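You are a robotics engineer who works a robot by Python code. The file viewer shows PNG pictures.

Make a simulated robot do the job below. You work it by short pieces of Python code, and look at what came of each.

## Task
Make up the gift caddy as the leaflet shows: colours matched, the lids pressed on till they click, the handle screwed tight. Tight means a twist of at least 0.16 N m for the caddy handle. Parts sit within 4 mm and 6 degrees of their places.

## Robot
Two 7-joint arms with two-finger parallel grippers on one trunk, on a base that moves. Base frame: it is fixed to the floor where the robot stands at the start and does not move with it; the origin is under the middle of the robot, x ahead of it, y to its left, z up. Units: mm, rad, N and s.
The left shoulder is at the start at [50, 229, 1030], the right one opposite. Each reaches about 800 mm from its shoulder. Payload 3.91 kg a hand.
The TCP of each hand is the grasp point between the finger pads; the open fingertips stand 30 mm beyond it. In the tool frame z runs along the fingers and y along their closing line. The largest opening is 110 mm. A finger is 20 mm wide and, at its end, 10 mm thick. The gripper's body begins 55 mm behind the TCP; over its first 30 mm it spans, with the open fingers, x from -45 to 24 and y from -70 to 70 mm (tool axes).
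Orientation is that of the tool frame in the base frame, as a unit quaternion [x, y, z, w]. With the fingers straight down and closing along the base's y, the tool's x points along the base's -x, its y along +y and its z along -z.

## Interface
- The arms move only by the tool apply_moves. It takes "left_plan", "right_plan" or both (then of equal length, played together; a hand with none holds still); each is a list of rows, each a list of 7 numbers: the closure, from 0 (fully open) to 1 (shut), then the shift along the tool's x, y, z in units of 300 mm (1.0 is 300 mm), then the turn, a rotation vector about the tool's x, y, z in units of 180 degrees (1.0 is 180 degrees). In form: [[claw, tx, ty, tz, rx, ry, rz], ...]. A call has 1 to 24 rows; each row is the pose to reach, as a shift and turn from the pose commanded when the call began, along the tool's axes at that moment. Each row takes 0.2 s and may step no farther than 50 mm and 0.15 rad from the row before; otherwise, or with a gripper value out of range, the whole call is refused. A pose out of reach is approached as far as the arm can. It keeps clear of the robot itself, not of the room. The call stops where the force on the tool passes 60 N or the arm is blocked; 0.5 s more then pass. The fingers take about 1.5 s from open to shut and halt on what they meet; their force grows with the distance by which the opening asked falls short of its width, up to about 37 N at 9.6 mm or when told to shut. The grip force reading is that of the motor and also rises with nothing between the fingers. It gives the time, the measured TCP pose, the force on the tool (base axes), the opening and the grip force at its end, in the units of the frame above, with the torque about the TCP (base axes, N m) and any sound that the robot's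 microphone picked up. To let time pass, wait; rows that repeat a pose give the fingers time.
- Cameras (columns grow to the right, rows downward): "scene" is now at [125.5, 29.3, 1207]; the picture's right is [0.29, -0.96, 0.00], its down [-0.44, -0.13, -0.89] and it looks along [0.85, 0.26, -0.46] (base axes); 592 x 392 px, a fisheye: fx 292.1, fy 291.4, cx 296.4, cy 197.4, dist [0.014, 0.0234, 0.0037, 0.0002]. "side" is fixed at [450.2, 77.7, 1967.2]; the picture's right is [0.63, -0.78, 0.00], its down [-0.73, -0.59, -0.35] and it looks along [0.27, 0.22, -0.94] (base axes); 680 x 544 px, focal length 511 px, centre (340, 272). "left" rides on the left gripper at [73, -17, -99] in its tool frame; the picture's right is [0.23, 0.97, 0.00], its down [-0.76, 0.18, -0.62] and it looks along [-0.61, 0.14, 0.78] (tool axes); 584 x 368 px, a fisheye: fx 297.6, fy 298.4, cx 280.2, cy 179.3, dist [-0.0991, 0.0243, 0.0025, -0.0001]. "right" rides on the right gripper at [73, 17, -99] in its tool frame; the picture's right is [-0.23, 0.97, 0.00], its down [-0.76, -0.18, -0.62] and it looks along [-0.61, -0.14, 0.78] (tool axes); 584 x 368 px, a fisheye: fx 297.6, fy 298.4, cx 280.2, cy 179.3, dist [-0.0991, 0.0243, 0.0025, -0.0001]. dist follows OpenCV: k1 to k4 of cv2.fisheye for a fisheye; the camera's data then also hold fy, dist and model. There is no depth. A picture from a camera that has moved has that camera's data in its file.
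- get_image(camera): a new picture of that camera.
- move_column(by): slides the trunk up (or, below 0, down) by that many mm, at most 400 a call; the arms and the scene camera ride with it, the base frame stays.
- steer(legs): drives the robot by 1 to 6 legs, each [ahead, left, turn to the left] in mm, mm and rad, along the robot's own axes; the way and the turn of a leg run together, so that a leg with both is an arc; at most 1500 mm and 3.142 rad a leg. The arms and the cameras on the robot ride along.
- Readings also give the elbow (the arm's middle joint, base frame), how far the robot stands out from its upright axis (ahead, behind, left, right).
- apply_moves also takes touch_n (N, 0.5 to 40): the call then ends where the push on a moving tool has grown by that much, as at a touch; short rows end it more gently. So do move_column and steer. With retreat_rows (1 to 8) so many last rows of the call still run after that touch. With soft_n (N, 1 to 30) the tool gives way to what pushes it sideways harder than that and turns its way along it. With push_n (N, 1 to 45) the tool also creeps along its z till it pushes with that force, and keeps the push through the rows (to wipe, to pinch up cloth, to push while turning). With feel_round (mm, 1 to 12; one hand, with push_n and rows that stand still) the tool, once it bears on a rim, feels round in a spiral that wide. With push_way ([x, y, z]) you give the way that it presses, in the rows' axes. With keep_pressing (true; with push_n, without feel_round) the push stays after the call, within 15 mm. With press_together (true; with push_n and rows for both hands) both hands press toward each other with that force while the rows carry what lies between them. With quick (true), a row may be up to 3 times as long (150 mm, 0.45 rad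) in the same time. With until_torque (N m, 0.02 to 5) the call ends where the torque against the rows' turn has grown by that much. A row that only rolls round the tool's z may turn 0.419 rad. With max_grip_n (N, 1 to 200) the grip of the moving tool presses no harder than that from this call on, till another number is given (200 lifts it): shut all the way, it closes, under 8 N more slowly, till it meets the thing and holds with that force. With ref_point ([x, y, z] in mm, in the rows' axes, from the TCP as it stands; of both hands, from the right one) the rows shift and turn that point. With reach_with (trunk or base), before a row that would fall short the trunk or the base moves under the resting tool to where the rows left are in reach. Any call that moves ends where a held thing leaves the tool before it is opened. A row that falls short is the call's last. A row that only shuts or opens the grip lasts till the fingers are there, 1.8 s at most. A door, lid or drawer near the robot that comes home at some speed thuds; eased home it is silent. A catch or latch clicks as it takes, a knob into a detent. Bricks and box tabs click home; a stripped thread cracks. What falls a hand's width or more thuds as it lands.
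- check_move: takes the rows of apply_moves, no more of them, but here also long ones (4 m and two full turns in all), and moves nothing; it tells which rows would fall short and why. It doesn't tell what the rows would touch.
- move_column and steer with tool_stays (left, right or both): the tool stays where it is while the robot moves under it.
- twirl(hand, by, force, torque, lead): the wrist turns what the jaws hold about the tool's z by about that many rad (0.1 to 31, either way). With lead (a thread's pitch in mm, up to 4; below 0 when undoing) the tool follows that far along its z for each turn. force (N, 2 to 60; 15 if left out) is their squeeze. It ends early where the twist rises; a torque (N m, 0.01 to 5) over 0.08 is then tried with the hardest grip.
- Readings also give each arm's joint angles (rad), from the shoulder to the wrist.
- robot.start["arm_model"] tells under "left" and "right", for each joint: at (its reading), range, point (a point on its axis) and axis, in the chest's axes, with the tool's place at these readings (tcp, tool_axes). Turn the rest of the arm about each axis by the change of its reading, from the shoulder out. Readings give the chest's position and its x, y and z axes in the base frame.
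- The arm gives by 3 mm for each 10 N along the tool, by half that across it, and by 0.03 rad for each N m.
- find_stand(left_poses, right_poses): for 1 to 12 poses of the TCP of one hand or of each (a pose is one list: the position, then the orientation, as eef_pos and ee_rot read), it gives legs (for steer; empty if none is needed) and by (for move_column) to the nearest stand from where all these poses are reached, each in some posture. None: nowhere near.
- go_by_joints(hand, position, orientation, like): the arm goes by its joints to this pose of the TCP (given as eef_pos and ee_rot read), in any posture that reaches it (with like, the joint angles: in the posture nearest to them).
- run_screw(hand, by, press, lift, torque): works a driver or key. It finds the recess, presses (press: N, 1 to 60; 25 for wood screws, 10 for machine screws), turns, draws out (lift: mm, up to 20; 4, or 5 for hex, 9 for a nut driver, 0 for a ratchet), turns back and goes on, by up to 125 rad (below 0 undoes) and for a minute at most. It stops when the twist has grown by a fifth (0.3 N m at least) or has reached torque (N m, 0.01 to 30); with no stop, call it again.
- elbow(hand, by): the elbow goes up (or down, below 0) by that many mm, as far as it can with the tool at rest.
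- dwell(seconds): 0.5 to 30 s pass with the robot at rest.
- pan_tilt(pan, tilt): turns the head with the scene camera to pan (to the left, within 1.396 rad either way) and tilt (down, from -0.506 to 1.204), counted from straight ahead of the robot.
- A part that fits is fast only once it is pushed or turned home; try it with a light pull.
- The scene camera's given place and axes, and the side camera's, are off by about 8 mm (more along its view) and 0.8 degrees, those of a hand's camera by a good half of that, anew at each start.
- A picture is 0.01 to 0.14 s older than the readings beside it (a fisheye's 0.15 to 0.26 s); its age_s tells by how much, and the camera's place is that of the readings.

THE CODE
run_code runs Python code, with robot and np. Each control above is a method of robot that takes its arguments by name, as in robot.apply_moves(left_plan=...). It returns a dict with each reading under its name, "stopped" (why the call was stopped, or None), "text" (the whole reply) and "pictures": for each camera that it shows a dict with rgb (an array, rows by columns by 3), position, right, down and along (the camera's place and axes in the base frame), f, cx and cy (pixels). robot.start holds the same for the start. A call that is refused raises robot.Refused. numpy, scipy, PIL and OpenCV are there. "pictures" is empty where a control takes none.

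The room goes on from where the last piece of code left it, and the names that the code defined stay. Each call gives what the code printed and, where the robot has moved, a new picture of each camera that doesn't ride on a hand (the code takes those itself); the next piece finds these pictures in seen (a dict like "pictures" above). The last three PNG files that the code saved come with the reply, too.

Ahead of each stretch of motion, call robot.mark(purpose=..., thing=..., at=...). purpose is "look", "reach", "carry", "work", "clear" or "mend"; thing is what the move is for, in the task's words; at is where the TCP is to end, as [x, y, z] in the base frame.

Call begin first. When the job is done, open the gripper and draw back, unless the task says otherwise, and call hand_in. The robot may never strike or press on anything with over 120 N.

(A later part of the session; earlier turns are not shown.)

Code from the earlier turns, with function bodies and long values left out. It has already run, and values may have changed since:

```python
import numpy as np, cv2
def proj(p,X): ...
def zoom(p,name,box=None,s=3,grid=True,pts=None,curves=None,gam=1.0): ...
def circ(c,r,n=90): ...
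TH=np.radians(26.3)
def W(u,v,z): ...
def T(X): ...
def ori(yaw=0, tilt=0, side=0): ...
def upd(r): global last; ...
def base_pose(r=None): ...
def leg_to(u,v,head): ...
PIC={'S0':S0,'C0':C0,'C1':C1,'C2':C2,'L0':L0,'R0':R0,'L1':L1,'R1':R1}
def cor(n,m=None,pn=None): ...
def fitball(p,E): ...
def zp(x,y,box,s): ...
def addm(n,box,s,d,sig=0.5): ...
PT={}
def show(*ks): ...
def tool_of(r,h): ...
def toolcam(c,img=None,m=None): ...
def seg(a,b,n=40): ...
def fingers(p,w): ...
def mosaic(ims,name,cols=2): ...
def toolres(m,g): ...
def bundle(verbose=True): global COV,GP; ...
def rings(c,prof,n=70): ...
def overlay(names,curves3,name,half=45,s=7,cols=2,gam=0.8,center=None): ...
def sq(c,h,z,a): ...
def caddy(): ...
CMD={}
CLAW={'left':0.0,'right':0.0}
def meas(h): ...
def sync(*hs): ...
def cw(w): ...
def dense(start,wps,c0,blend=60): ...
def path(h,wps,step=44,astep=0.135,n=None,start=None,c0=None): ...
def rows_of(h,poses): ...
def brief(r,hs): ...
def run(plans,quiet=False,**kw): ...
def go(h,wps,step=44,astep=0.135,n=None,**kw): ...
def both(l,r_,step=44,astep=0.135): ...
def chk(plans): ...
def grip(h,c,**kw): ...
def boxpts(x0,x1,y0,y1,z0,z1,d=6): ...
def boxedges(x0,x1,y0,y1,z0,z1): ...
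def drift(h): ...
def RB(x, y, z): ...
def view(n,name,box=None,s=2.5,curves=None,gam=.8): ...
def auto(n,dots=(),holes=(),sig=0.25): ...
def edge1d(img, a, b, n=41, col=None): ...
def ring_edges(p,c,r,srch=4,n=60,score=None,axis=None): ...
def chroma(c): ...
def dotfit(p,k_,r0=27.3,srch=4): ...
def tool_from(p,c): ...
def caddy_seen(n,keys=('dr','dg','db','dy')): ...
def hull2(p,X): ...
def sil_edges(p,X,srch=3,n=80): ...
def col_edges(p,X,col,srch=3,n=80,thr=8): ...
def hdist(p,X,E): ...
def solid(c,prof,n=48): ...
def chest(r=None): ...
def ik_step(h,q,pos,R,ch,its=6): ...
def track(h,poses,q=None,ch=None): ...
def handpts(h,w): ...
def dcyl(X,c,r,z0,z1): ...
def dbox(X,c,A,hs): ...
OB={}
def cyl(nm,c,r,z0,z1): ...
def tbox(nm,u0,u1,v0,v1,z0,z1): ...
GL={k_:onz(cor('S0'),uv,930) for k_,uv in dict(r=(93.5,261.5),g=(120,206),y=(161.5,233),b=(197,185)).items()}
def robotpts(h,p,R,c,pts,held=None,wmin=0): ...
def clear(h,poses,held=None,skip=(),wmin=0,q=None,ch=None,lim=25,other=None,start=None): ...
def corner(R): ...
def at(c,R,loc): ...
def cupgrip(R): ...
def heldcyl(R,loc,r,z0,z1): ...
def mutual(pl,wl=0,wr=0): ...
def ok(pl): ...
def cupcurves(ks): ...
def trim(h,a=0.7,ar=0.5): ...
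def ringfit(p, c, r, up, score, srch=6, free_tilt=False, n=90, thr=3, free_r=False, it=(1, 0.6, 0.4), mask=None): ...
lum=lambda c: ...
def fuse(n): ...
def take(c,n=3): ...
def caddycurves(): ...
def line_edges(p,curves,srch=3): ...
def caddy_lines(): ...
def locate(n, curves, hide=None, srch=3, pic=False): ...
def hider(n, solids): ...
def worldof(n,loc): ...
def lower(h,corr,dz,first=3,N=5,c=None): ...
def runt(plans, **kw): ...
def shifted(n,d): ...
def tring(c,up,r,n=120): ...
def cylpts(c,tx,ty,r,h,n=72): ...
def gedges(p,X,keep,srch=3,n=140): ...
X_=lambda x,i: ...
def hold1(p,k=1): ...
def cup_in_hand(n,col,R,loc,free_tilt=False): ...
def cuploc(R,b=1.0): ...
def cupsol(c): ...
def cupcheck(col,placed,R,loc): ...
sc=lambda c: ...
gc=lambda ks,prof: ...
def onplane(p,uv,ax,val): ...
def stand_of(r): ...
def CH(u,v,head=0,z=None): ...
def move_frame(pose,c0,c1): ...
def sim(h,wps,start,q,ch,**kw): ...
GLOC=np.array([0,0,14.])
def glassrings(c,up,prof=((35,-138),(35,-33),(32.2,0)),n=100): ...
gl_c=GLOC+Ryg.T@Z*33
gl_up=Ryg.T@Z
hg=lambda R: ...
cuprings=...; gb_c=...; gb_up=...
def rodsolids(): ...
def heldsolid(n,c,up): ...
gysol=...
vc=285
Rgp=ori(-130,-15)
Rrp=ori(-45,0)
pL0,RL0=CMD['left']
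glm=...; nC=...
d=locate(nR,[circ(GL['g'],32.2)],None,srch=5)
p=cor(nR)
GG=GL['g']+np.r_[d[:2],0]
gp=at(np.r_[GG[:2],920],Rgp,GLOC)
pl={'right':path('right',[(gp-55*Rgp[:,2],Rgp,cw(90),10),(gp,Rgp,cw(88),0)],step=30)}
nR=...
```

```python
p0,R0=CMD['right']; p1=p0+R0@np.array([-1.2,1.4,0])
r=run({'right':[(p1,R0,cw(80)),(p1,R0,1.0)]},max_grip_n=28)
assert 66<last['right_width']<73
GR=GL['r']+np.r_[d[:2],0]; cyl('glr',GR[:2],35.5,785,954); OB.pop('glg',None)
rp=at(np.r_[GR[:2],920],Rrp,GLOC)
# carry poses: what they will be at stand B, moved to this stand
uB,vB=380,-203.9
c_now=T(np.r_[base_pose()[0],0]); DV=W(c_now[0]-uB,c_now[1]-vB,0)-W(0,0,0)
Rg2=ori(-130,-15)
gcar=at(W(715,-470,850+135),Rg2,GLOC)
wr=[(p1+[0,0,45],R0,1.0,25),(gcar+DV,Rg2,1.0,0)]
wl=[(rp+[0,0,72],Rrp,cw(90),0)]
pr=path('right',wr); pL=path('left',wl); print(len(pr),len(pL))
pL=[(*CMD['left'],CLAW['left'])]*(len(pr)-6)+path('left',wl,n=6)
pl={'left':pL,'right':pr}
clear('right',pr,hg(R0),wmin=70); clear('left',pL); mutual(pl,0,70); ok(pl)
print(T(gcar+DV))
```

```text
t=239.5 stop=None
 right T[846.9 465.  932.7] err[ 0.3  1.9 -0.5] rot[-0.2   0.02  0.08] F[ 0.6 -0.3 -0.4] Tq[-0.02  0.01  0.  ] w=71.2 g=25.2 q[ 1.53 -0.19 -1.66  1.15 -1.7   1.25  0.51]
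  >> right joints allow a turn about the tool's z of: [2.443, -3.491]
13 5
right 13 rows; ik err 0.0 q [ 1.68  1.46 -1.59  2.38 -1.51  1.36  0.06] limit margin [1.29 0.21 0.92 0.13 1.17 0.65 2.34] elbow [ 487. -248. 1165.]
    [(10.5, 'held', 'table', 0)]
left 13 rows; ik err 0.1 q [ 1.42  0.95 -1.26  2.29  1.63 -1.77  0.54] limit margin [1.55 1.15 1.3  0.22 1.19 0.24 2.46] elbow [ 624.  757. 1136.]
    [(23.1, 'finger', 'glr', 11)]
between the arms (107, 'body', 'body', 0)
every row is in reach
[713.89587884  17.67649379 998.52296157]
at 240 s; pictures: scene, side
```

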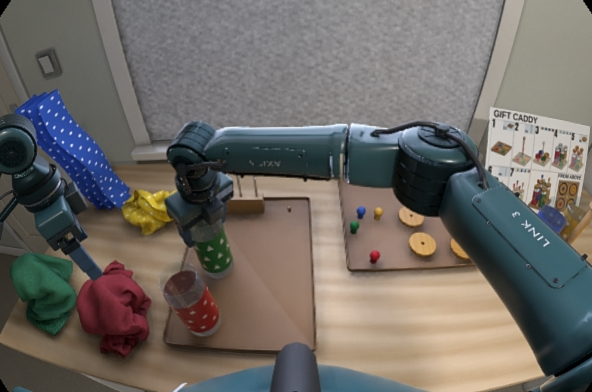

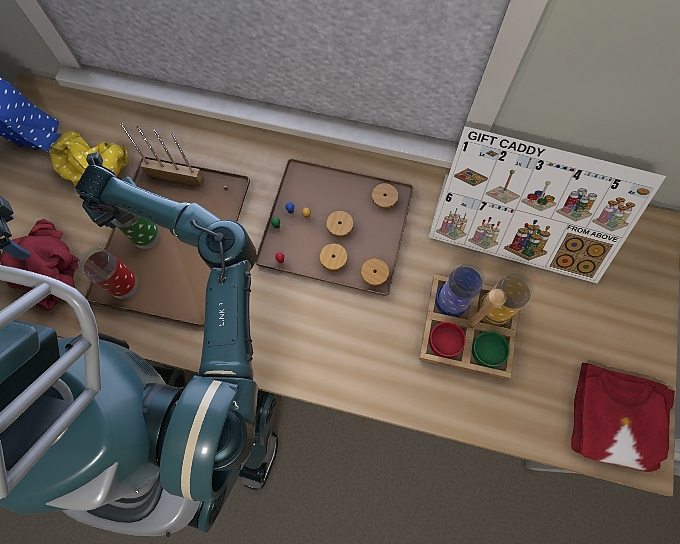

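```python
gcar=at(W(712,-407,850+135),Rg2,GLOC)
wr=[(p1+[0,0,50],R0,1.0,25),(gcar+DV,Rg2,1.0,0)]
pr=path('right',wr); pL=[(*CMD['left'],CLAW['left'])]*(len(pr)-6)+path('left',wl,n=6)
pl={'left':pL,'right':pr}
clear('right',pr,hg(R0),wmin=70); mutual(pl,0,70)
if ok(pl):
    robot.mark(purpose='carry',thing='green glass',at=at(np.r_[PT['dg'][:2],930.3],Rg2,GLOC).round().tolist())
    r=run(pl); assert not r['stopped']
    nR=take('R'); nL=take('L')
    tc=toolcam('R',PIC[nR])
    zoom(tc,'a.png',(150,20,400,290),3.6,curves=[proj(tc,c) for c in glassrings(gl_c,gl_up,((35,-168),(35,-138),(35,-33),(32.2,0)))])
    GL['r']=GR
    view(nL,'b.png',(150,0,400,220),4,glm('r'))
```

```text
right 12 rows; ik err 0.0 q [ 1.68  1.25 -1.59  2.44 -1.57  1.35  0.33] limit margin [1.29 0.21 0.92 0.08 1.17 0.66 2.31] elbow [ 551. -229. 1172.]
    [(10.2, 'held', 'table', 0)]
between the arms (107, 'body', 'body', 0)
every row is in reach
t=242.4 stop=None
 left T[ 712.4  474.  1004.8] err[-1.5 -2.5 -1.2] rot[ 0.   -0.   -0.19] F[ 0.6 -0.5 -0.6] Tq[-0.02 -0.02  0.01] w=89.9 g=0.0 q[ 1.39  0.94 -1.24  2.29  1.61 -1.78  0.55]
 right T[712.5  80.5 997.5] err[ 1.6 -0.1 -1. ] rot[-0.11  0.16  0.11] F[ 1.   0.  -1.9] Tq[ 0.01 -0.02  0.  ] w=71.1 g=24.5 q[ 1.64  1.24 -1.56  2.44 -1.58  1.36  0.33]
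  >> left joints allow a turn about the tool's z of: [3.491, -2.443]
  >> right joints allow a turn about the tool's z of: [2.618, -3.316]
at 242 s; pictures: scene, side, a.png, b.png
```

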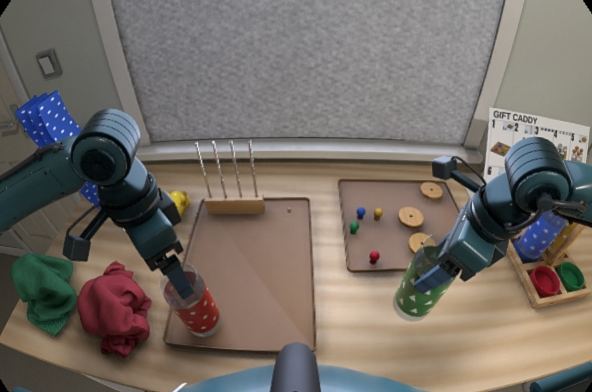

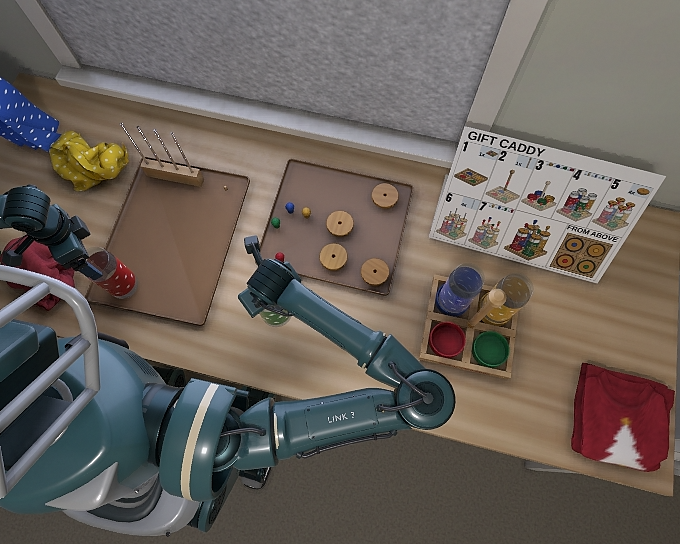

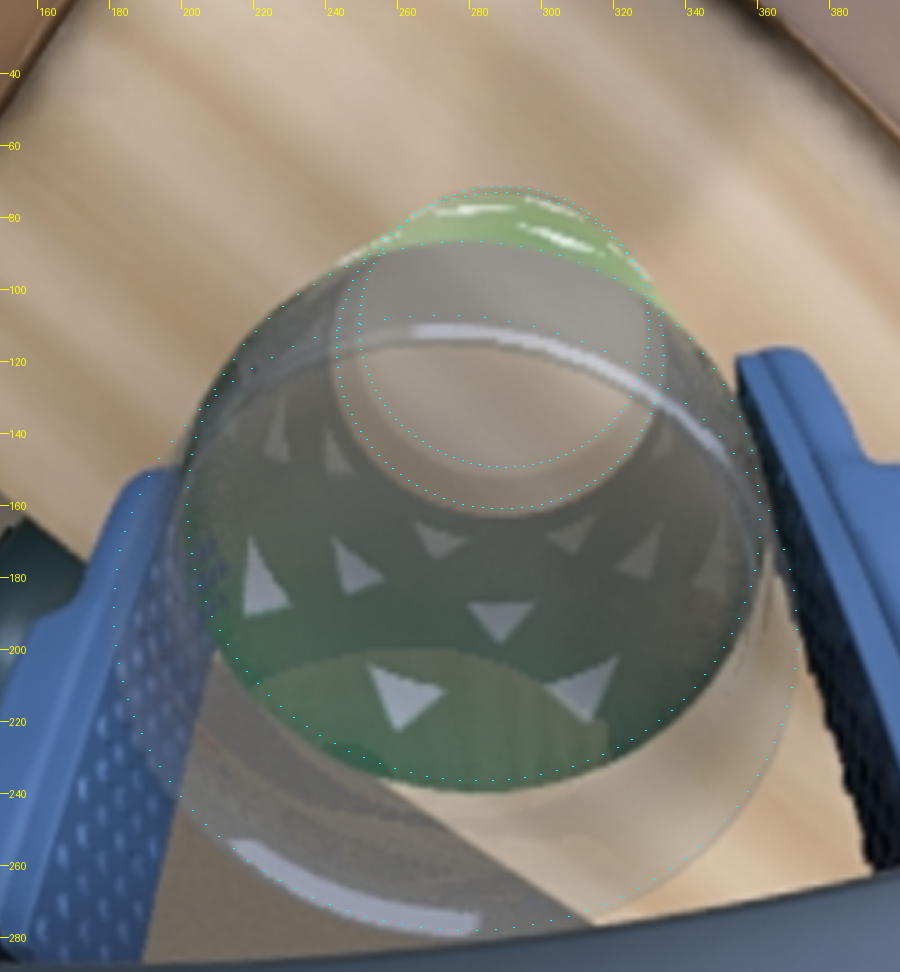

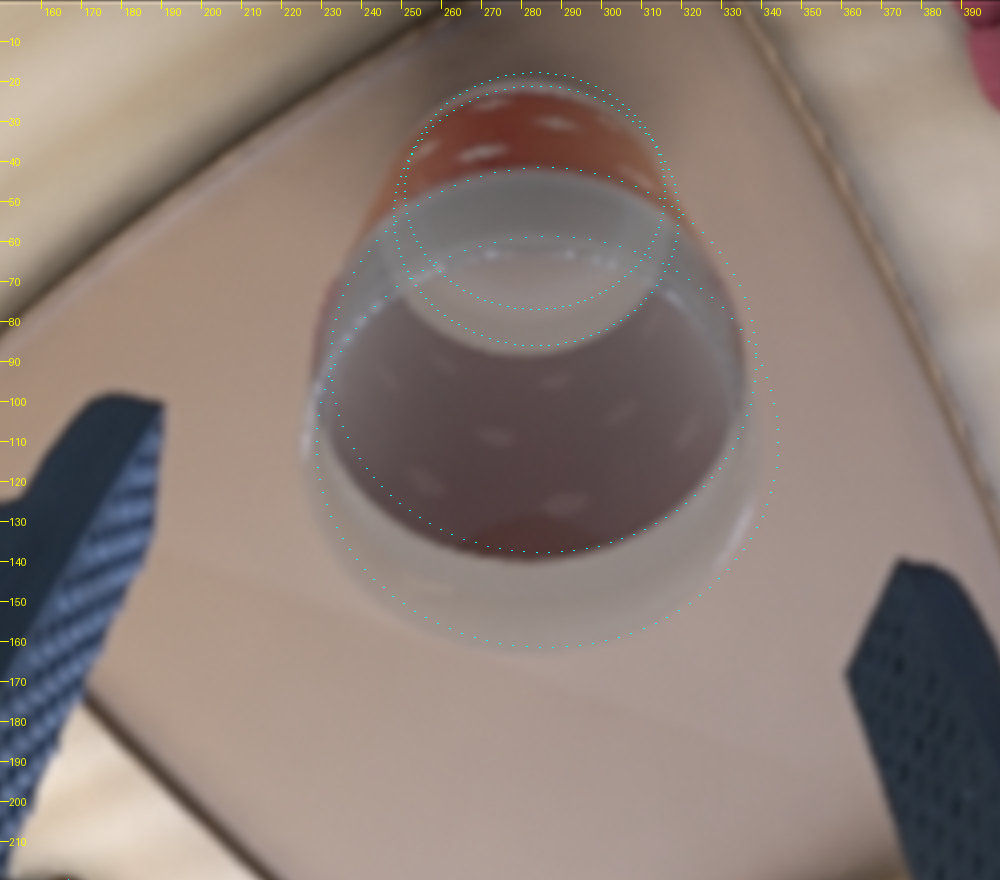

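```python
d=locate(nL,[circ(GR-[0,0,33],35)],None,srch=5)
t,R=tool_from(cor(nL),'L'); rel=GR+d-t; print('rel',T(rel).round(2), 'cmd-meas',T(CMD['left'][0]-t).round(2))
base=0.5*(CMD['left'][0]+t)
rp=np.r_[(base+rel)[:2],934.0]; print(T(rp))
pl={'left':path('left',[(rp+[0,0,50],Rrp,cw(88),8),(rp,Rrp,cw(86),0)],step=30)}
clear('left',pl['left'])
if ok(pl):
    robot.mark(purpose='reach',thing='red glass',at=rp.round().tolist())
    r=run(pl); assert not r['stopped']
    nL=take('L'); tc=toolcam('L',PIC[nL])
    zoom(tc,'a.png',(150,0,400,270),3.6,curves=[proj(tc,c) for c in glassrings(gb_c,gb_up,((35,-168),(35,-138),(35,-33),(32.2,0)))])
```

```text
L44 shift [-1.96 -1.91  3.87] 75 of 85
rel [ -0.51   0.56 -48.68] cmd-meas [1.44 2.47 0.45]
[712.65298545 475.90657309 934.        ]
left 4 rows; ik err 0.0 q [ 1.24  0.96 -1.35  2.29  1.39 -1.65  0.52] limit margin [1.59 1.35 1.21 0.21 1.27 0.24 2.46] elbow [ 615.  759. 1103.]
    [(6.2, 'finger', 'glr', 3)]
every row is in reach
t=243.7 stop=None
 left T[711.8 474.4 934.1] err[-0.9 -1.5  0.1] rot[ 0.16  0.03 -0.06] F[ 0.2 -0.1  1. ] Tq[-0.   -0.01  0.  ] w=86.5 g=0.0 q[ 1.27  0.96 -1.38  2.29  1.4  -1.65  0.52]
  >> left joints allow a turn about the tool's z of: [3.491, -2.443]
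at 244 s; pictures: scene, side, a.png
```

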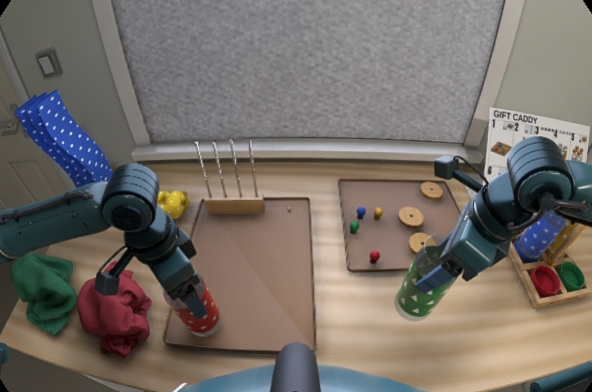

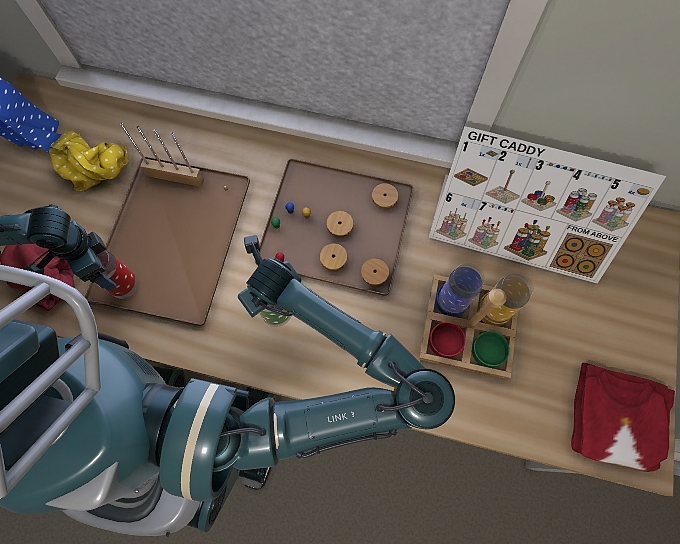

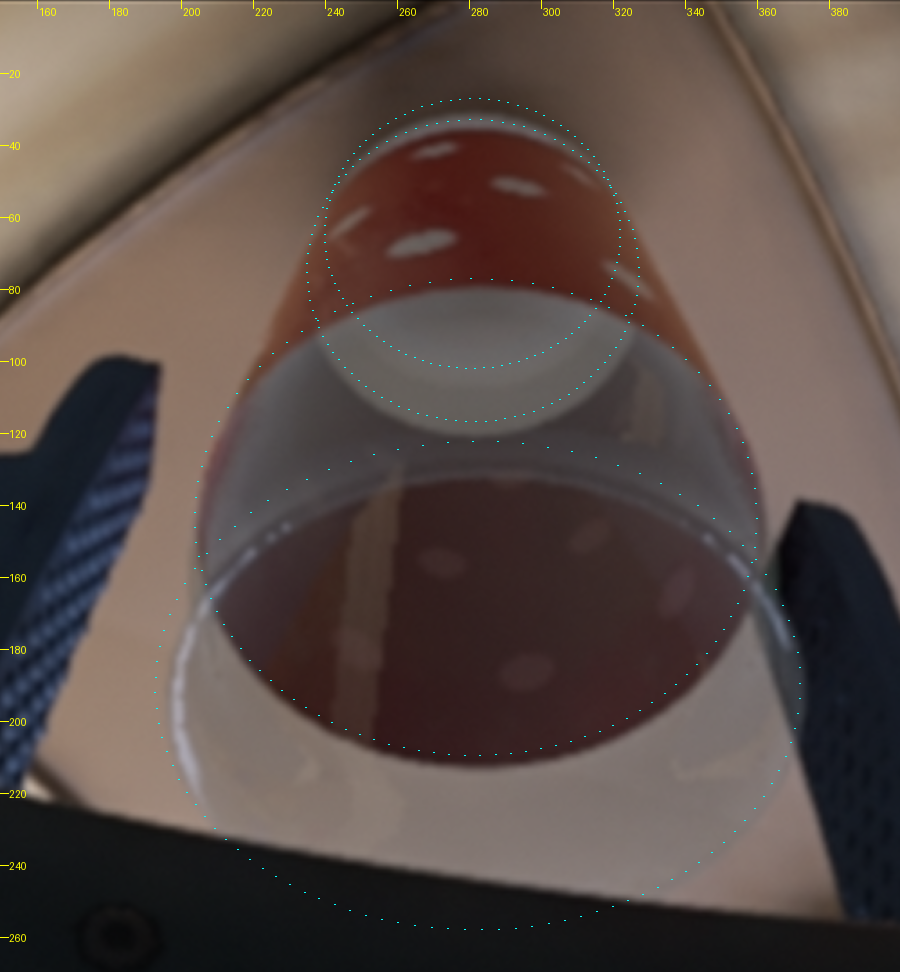

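```python
p0,R0=CMD['left']; p1=p0+R0@np.array([-1.5,0.5,0])
r=run({'left':[(p1,R0,cw(80)),(p1,R0,1.0)]},max_grip_n=28)
assert 66<last['left_width']<73
OB.pop('glr',None)
rcar=at(W(725,-190,850+135),Rrp,GLOC)
pL=path('left',[(p1+[0,0,50],R0,1.0,25),(rcar+DV,Rrp,1.0,0)])
pl={'left':pL}
clear('left',pL,hg(R0),wmin=70); mutual(pl,70,70)
if ok(pl):
    robot.mark(purpose='carry',thing='red glass and green glass',at=at(np.r_[PT['dr'][:2],930.3],Rrp,GLOC).round().tolist())
    r=run(pl); assert not r['stopped']
    nL=take('L'); tc=toolcam('L',PIC[nL])
    zoom(tc,'a.png',(150,0,400,270),3.6,curves=[proj(tc,c) for c in glassrings(gb_c,gb_up,((35,-168),(35,-138),(35,-33),(32.2,0)))])
    # the way back, as the room sees it
    for h in('left','right'):
        p,R=meas(h); q=last[h+'_joint angles']; best={}
        tr0=track(h,[(p,R,1.0)])[0]
        for s in np.linspace(0,1,50):
            for part,(X,rad) in robotpts(h,p,R,1.0,tr0[2],hg(R),71).items():
                for nm,f in OB.items():
                    dd=f(X-s*DV).min()-rad
                    if dd<best.get((part,nm),35): best[(part,nm)]=round(dd,1)
        print(h,best)
```

```text
t=244.7 stop=None
 left T[713.8 475.  933.2] err[-0.3 -0.2 -0.8] rot[ 0.16  0.03 -0.06] F[-0.7 -0.5  1. ] Tq[-0.05  0.03  0.01] w=70.7 g=26.1 q[ 1.27  0.95 -1.38  2.29  1.4  -1.65  0.52]
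  >> left joints allow a turn about the tool's z of: [3.491, -2.443]
left 7 rows; ik err 0.0 q [ 1.45  0.32 -1.36  1.99  1.53 -1.77  0.87] limit margin [1.52 0.72 1.2  0.22 1.31 0.23 2.14] elbow [ 730.  595. 1129.]
    [(9.5, 'held', 'table', 0)]
between the arms (123, 'body', 'cam', 6)
every row is in reach
t=246.6 stop=None
 left T[726.  300.1 999.2] err[-0.2 -0.4  0.2] rot[0.13 0.19 0.06] F[-0.8 -1.2 -2.6] Tq[0.04 0.   0.01] w=70.5 g=24.2 q[ 1.49  0.32 -1.4   1.98  1.56 -1.73  0.86]
  >> left joints allow a turn about the tool's z of: [3.84, -2.094]
left {}
right {('held', 'cupr'): np.float64(30.7), ('finger', 'knob'): np.float64(18.3), ('finger', 'rod'): np.float64(25.9), ('body', 'knob'): np.float64(30.5), ('held', 'knob'): np.float64(26.8), ('held', 'cupg'): np.float64(30.7)}
at 247 s; pictures: scene, side, a.png
```

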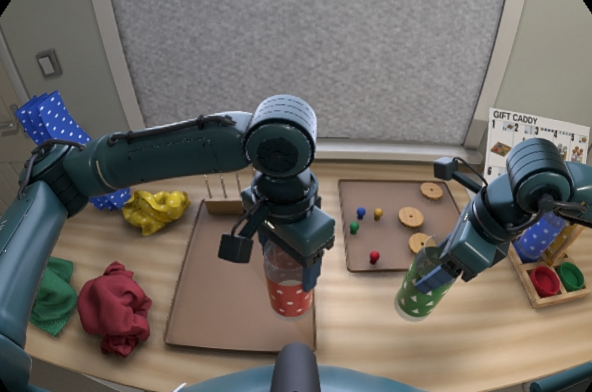

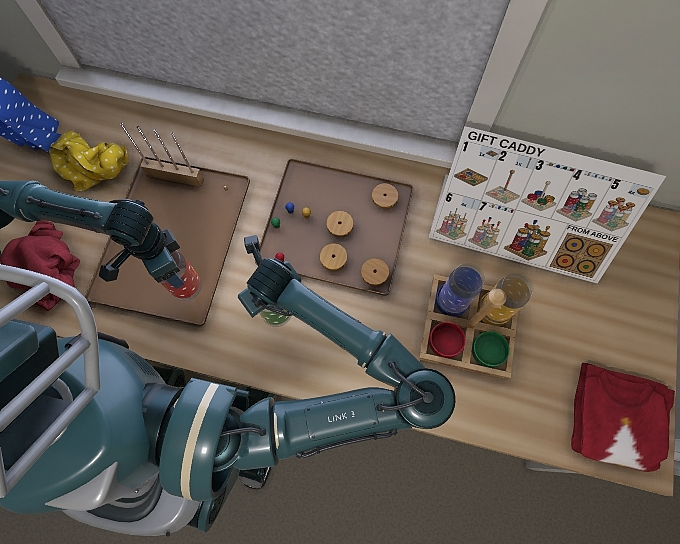

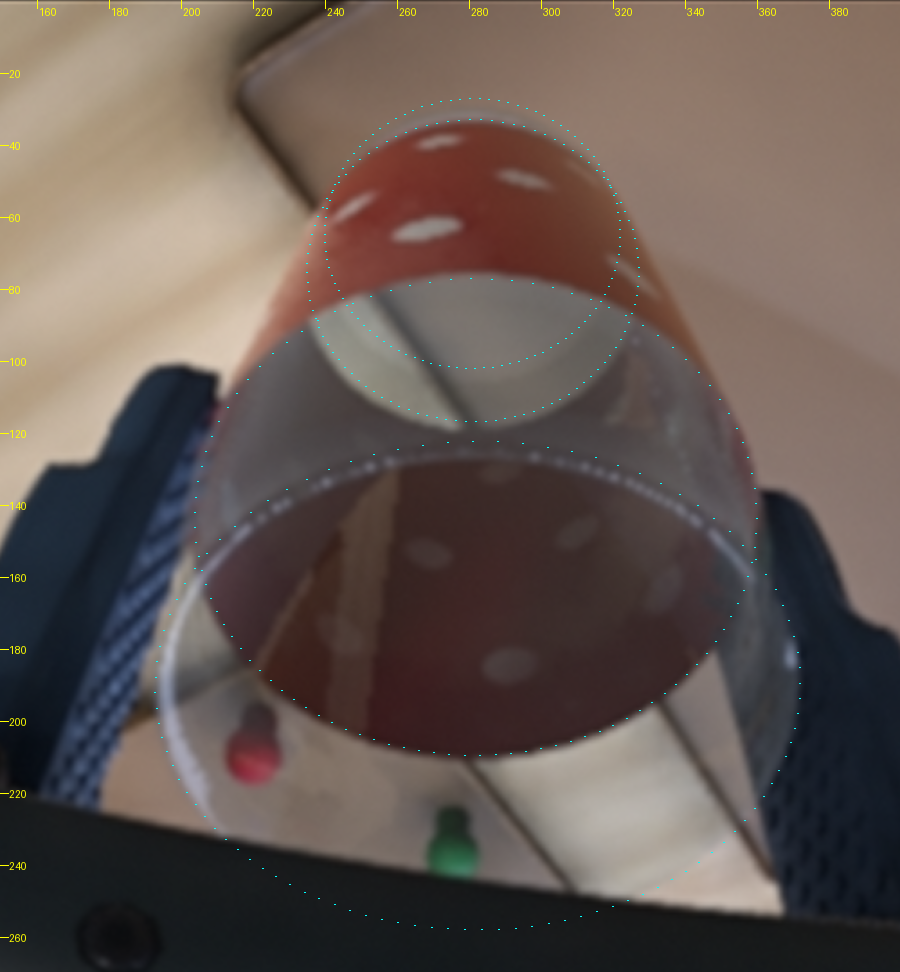

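```python
nStraw=take('C')
r=upd(robot.steer(legs=[leg_to(uB,vB,TH)])); sync(); brief(r,['left','right']); assert not r['stopped']
print(T(np.r_[base_pose()[0],0]),np.degrees(base_pose()[1]-TH),last['chest position'])
gbsol=solid(PT['db'][:2],[(36,818),(36,965)])
nR=take('R')
d=locate(nR,caddy_lines(),hider(nR,rodsolids()+[heldsolid(nR,gl_c,gl_up),gysol,gbsol]),srch=5)
view(nR,'a.png',None,2,[c+d for c in caddy_lines()])
```

```text
t=251.3 stop=None
 left T[ 724.6 -202.1  999.4] err[0. 0. 0.] rot[0. 0. 0.] F[-0.  -0.5 -2.7] Tq[ 0.    0.01 -0.03] w=70.5 g=24.2 q[ 1.49  0.32 -1.4   1.98  1.56 -1.73  0.86]
 right T[ 708.7 -421.1  997.2] err[0. 0. 0.] rot[0. 0. 0.] F[ 0.3 -0.4 -2.9] Tq[ 0.   -0.01 -0.02] w=71.1 g=25.2 q[ 1.64  1.24 -1.56  2.43 -1.59  1.36  0.33]
[ 380.6660678  -211.33857864    0.        ] -0.2038408034257961 [434.9, -20.8, 1163.0]
R33 shift [-1.78 -1.79  1.28] 125 of 189
at 251 s; pictures: scene, side, a.png
```

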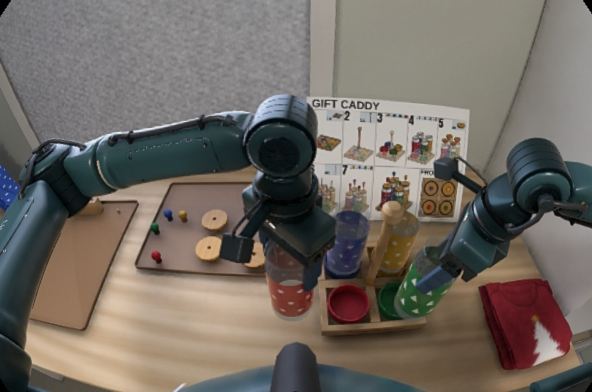

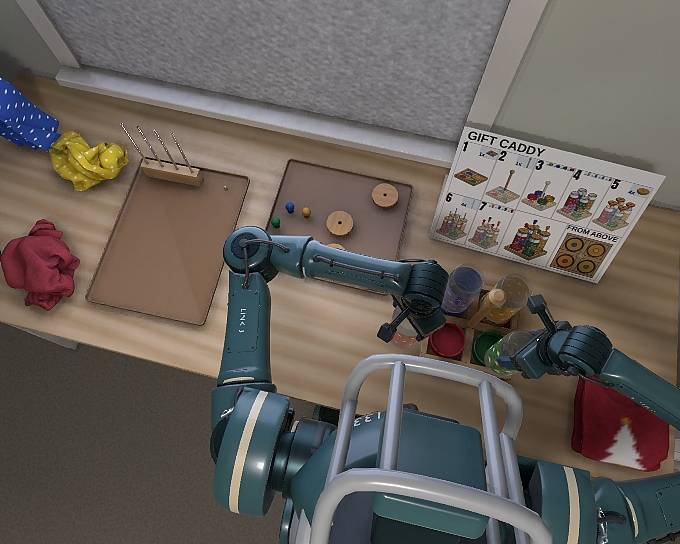

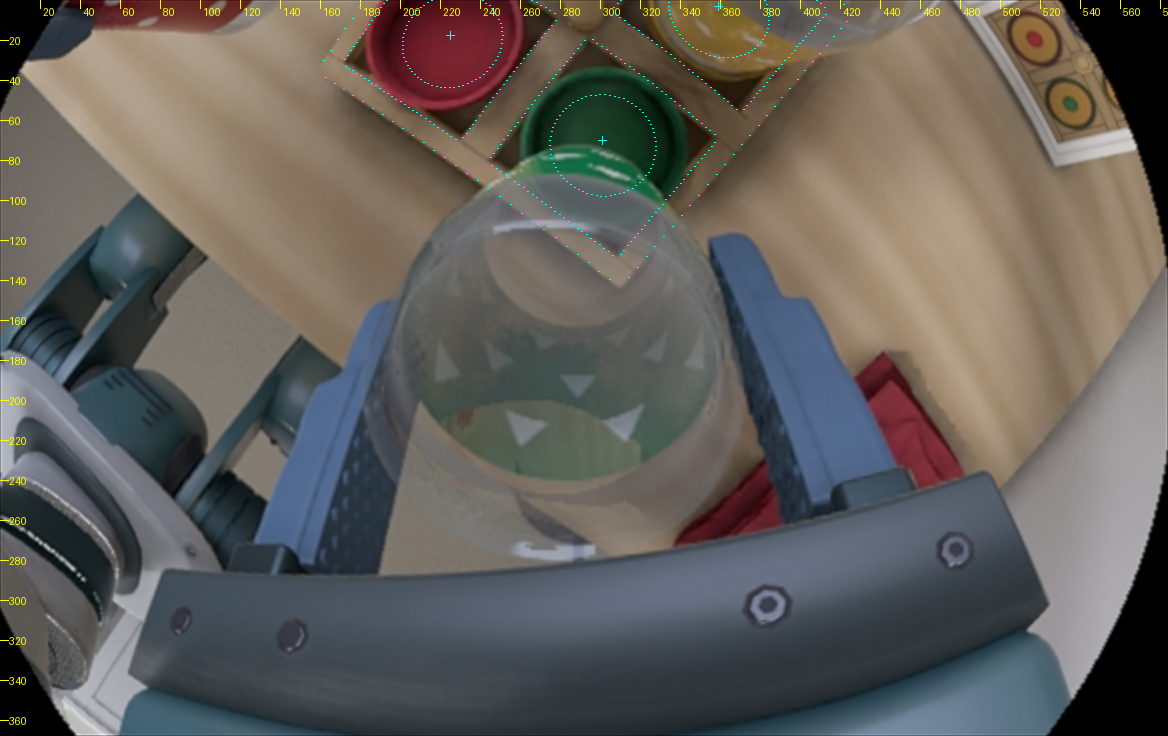

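```python
t,R=tool_from(cor(nR),'R')
tg=PT['dg']+d+(CMD['right'][0]-t); tg[2]=818.3+9+135
pl={'right':path('right',[(at(tg,Rg2,GLOC),Rg2,1.0,0)],step=25)}
clear('right',pl['right'],hg(Rg2),wmin=70); mutual(pl,70,70)
if ok(pl):
    robot.mark(purpose='carry',thing='green glass',at=(at(tg,Rg2,GLOC)-[0,0,32]).round().tolist())
    run(pl)
    nR=take('R'); nC=take('C')
    hd=hider(nR,rodsolids()+[heldsolid(nR,gl_c,gl_up),gysol,gbsol])
    d=locate(nR,caddy_lines(),hd,srch=5)
    d2=locate(nR,[cuprings()[1]],hd,srch=5)
    t,R=tool_from(cor(nR),'R')
    gr=[g@R.T+t for g in glassrings(gl_c,gl_up,((35,-168),(35,-138),(35,-33),(32.2,0)))]
    print('bottom nominal',T(t+R@(gl_c-168*gl_up)).round(2),'cup',T(PT['dg']+d).round(2))
    view(nR,'a.png',(170,0,410,190),5,[c+d for c in cuprings()]+gr)
```

```text
right 3 rows; ik err 0.0 q [ 1.58  1.16 -1.6   2.33 -1.66  1.31  0.31] limit margin [1.34 1.33 0.97 0.09 1.21 0.66 2.67] elbow [ 572. -717. 1164.]
    [(8.8, 'held', 'cupg', 2), (20.3, 'held', 'base', 2), (21.7, 'held', 'knob', 2)]
between the arms (109, 'body', 'body', 2)
every row is in reach
t=252.3 stop=None
 right T[ 741.2 -409.3  975.3] err[ 1.5  1.5 -0.5] rot[-0.08  0.06 -0.06] F[ 0.2 -0.3 -2.9] Tq[-0.    0.02 -0.03] w=71.1 g=25.4 q[ 1.58  1.14 -1.59  2.32 -1.66  1.31  0.31]
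  >> right joints allow a turn about the tool's z of: [2.618, -3.316]
R34 shift [0.88 2.07 0.09] 113 of 147
R34 shift [-0.65 -0.38 -0.  ] 10 of 13
bottom nominal [ 742.51 -407.04  826.63] cup [ 744.29 -404.58  792.37]
at 252 s; pictures: scene, side, a.png
```

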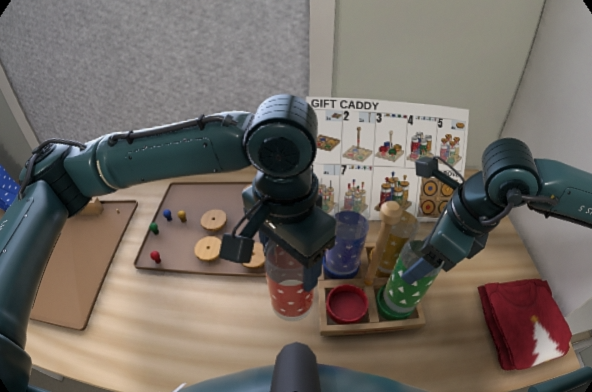

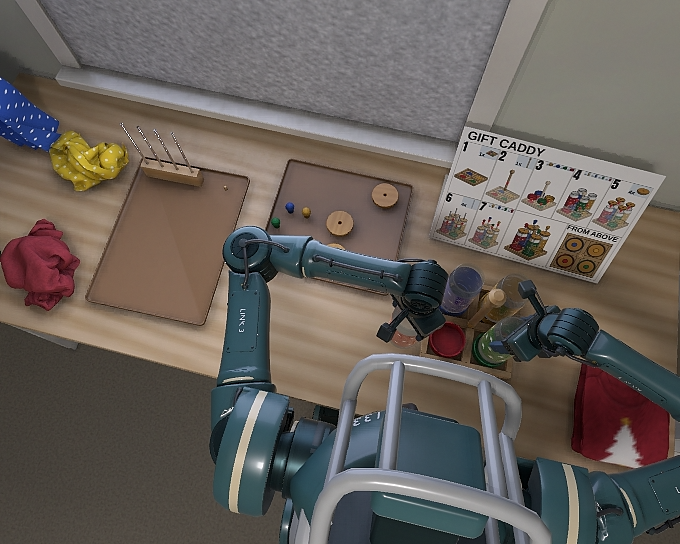

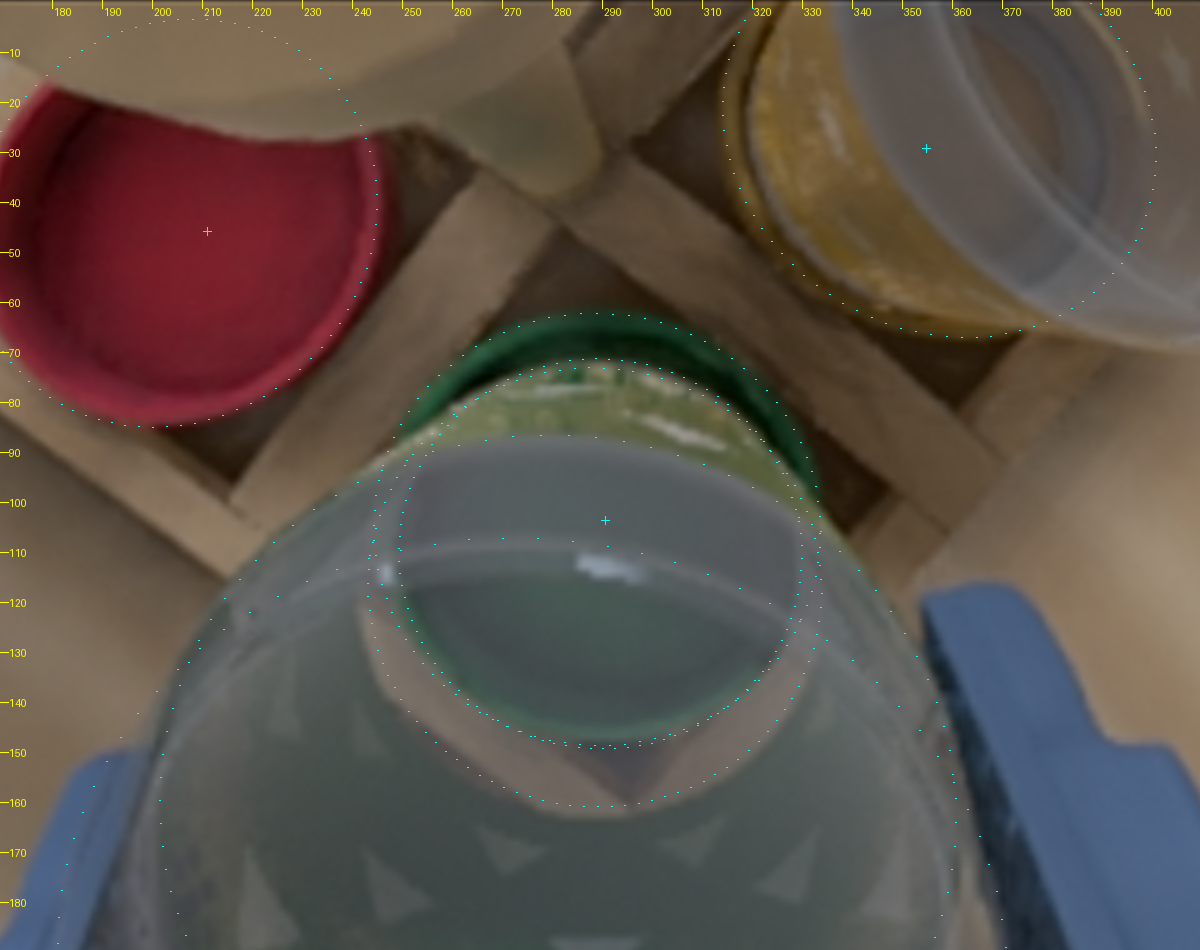

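```python
corr=W(2.1,2.8,0)-W(0,0,0)
pl={'right':hold1(lower('right',corr,35,first=1.5,N=7))}
clear('right',pl['right'],None,wmin=71)
if ok(pl):
    robot.mark(purpose='carry',thing='green glass',at=(pl['right'][-1][0]+[0,0,3]).round().tolist())
    r=runt(pl,touch_n=4)
    nR=take('R'); nC=take('C')
    hd=hider(nR,rodsolids()+[heldsolid(nR,gl_c,gl_up),gysol,gbsol])
    d=locate(nR,caddy_lines(),hd,srch=5)
    t,R=tool_from(cor(nR),'R')
    gr=[g@R.T+t for g in glassrings(gl_c,gl_up,((35,-168),(35,-138),(35,-33),(32.2,0)))]
    print('bottom nominal',T(t+R@(gl_c-168*gl_up)).round(2),'cup',T(PT['dg']+d).round(2))
    view(nR,'a.png',(170,0,410,190),5,[c+d for c in cuprings()]+gr)
    view(nC,'b.png',(300,170,470,340),5.5,[c for c in cuprings()]+gr)
```

```text
right 8 rows; ik err 0.0 q [ 1.5   1.14 -1.64  2.31 -1.77  1.24  0.32] limit margin [1.39 1.42 0.92 0.19 1.1  0.7  2.68] elbow [ 577. -714. 1150.]
    [(18.5, 'cam', 'knob', 7), (22.1, 'finger', 'gy', 0)]
every row is in reach
t=254.2 stop=stopped in row 6 (right hand): the force on the tool changed by as much as was asked; the commanded pose now lies on the row's line, as far along as the tool got
 right T[ 743.3 -407.3  959.9] err[ 1.5  0.7 19.1] rot[-0.08  0.06 -0.06] F[-0.   0.7 -2.6] Tq[-0.01 -0.02  0.  ] w=71.1 g=24.6 q[ 1.54  1.13 -1.61  2.31 -1.71  1.29  0.32]
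  >> right joints allow a turn about the tool's z of: [2.618, -3.316]
  >> stopped in row 6 (right hand): the force on the tool changed by as much as was asked; the commanded pose now lies on the row's line, as far along as the tool got
R35 shift [-0.98  0.24  0.34] 96 of 117
bottom nominal [ 744.83 -404.93  810.79] cup [ 742.43 -406.4   792.63]
at 254 s; pictures: scene, side, a.png, b.png
```

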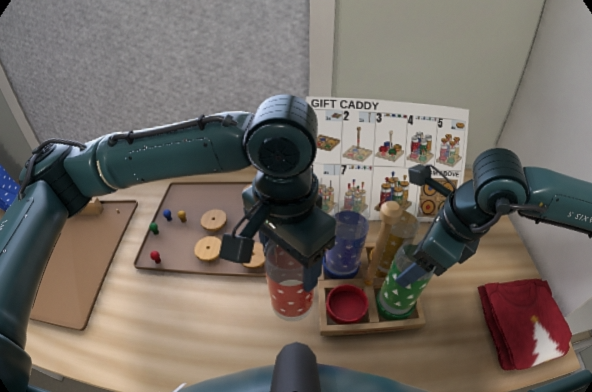

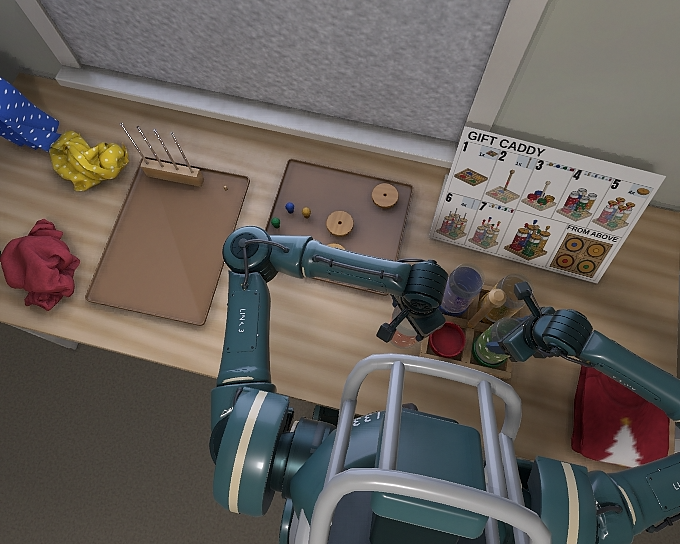

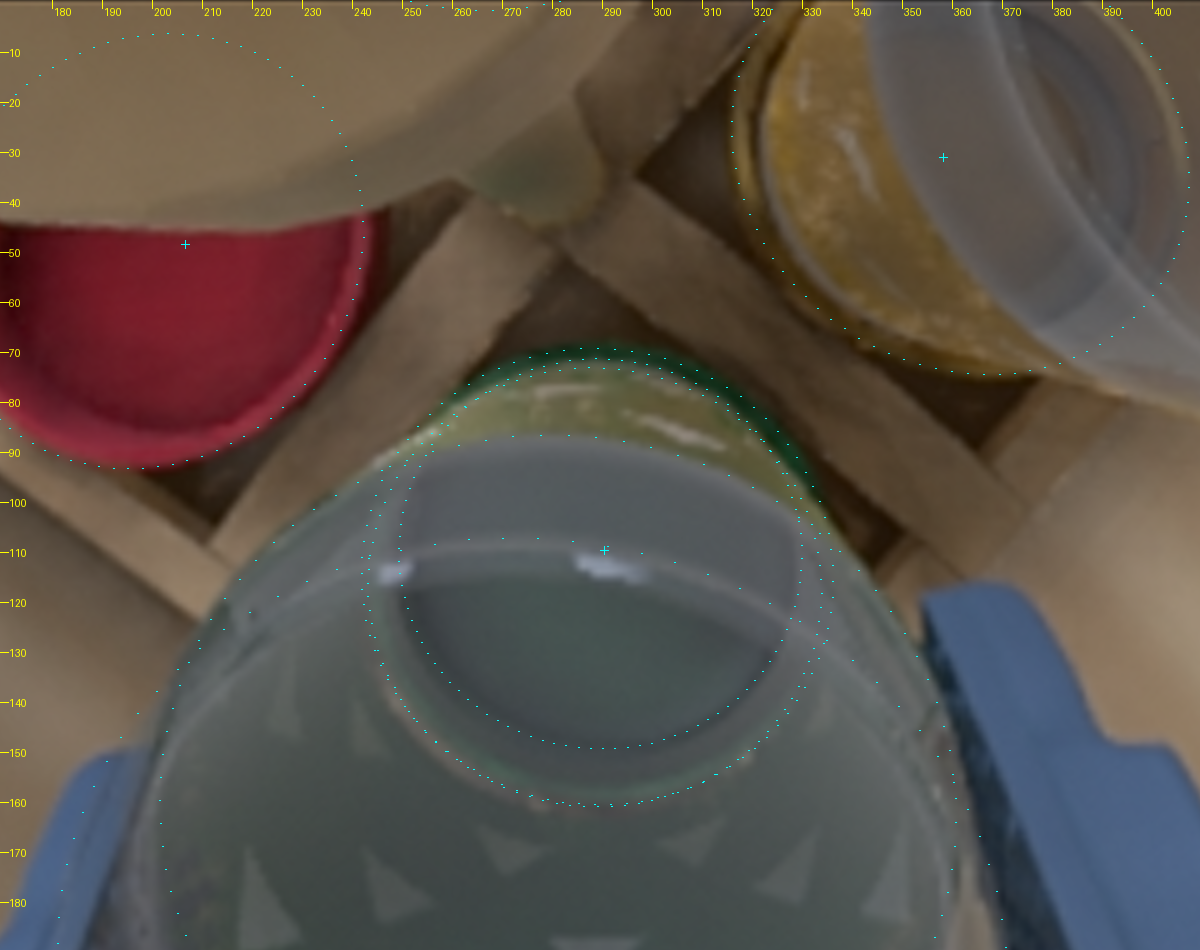

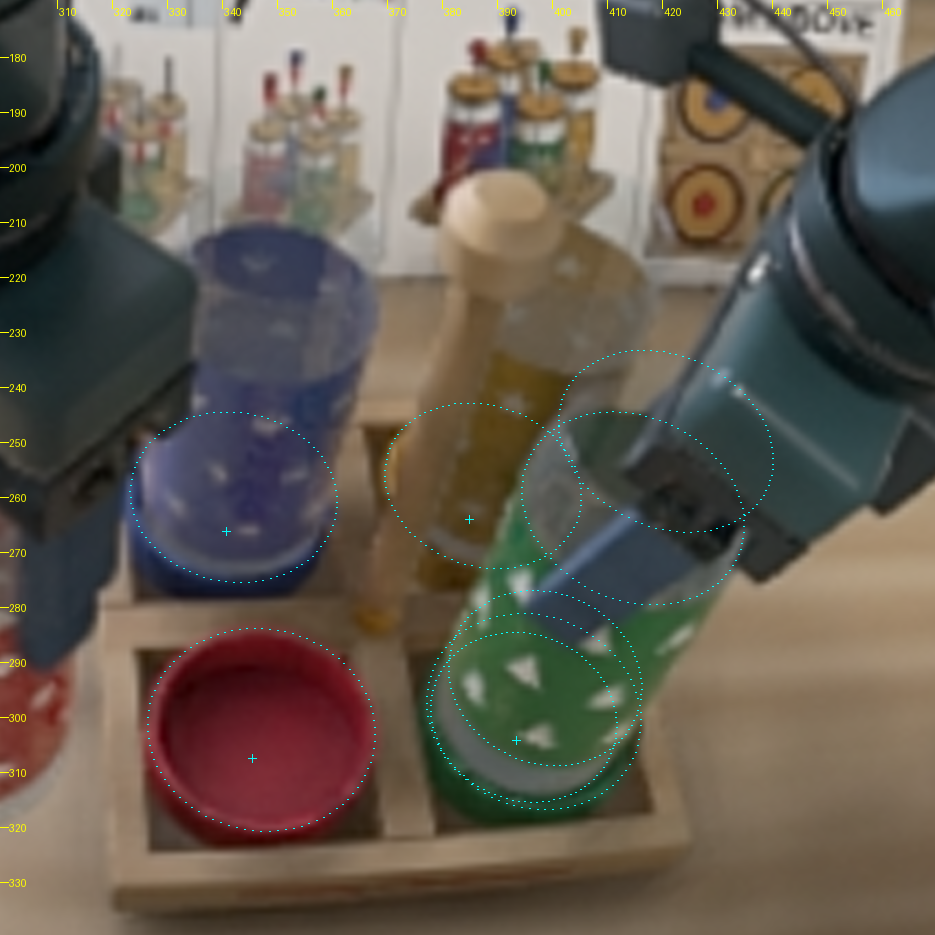

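```python
corr=W(-1.5,-0.8,0)-W(0,0,0)
print(T(CMD['right'][0]))
pl={'right':lower('right',corr,19.5,first=1.5,N=5)}
if ok(pl):
    r=runt(pl,touch_n=4)
    nR=take('R'); nC=take('C')
    hd=hider(nR,rodsolids()+[heldsolid(nR,gl_c,gl_up),gysol,gbsol])
    d=locate(nR,caddy_lines(),hd,srch=5)
    t,R=tool_from(cor(nR),'R')
    gr=[g@R.T+t for g in glassrings(gl_c,gl_up,((35,-168),(35,-138),(35,-33),(32.2,0)))]
    print('bottom nominal',T(t+R@(gl_c-168*gl_up)).round(2),'cup',T(PT['dg']+d).round(2))
    view(nR,'a.png',(170,0,410,190),5,[c+d for c in cuprings()]+gr)
    view(nC,'b.png',(300,170,470,340),5.5,[c for c in cuprings()]+gr)
```

```text
[ 741.75864898 -407.98701387  960.42296157]
every row is in reach
t=255.9 stop=stopped in row 5 (right hand): the force on the tool changed by as much as was asked; the commanded pose now lies on the row's line, as far along as the tool got
 right T[ 741.3 -407.5  945.1] err[1.  1.3 4.2] rot[-0.08  0.06 -0.06] F[ 0.3  1.2 -1.4] Tq[0.02 0.01 0.  ] w=71.1 g=25.1 q[ 1.5   1.14 -1.62  2.31 -1.75  1.26  0.32]
  >> right joints allow a turn about the tool's z of: [2.618, -3.316]
  >> stopped in row 5 (right hand): the force on the tool changed by as much as was asked; the commanded pose now lies on the row's line, as far along as the tool got
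R36 shift [-0.98  0.88  0.23] 114 of 128
bottom nominal [ 742.99 -406.04  795.88] cup [ 742.43 -405.76  792.52]
at 256 s; pictures: scene, side, a.png, b.png
```

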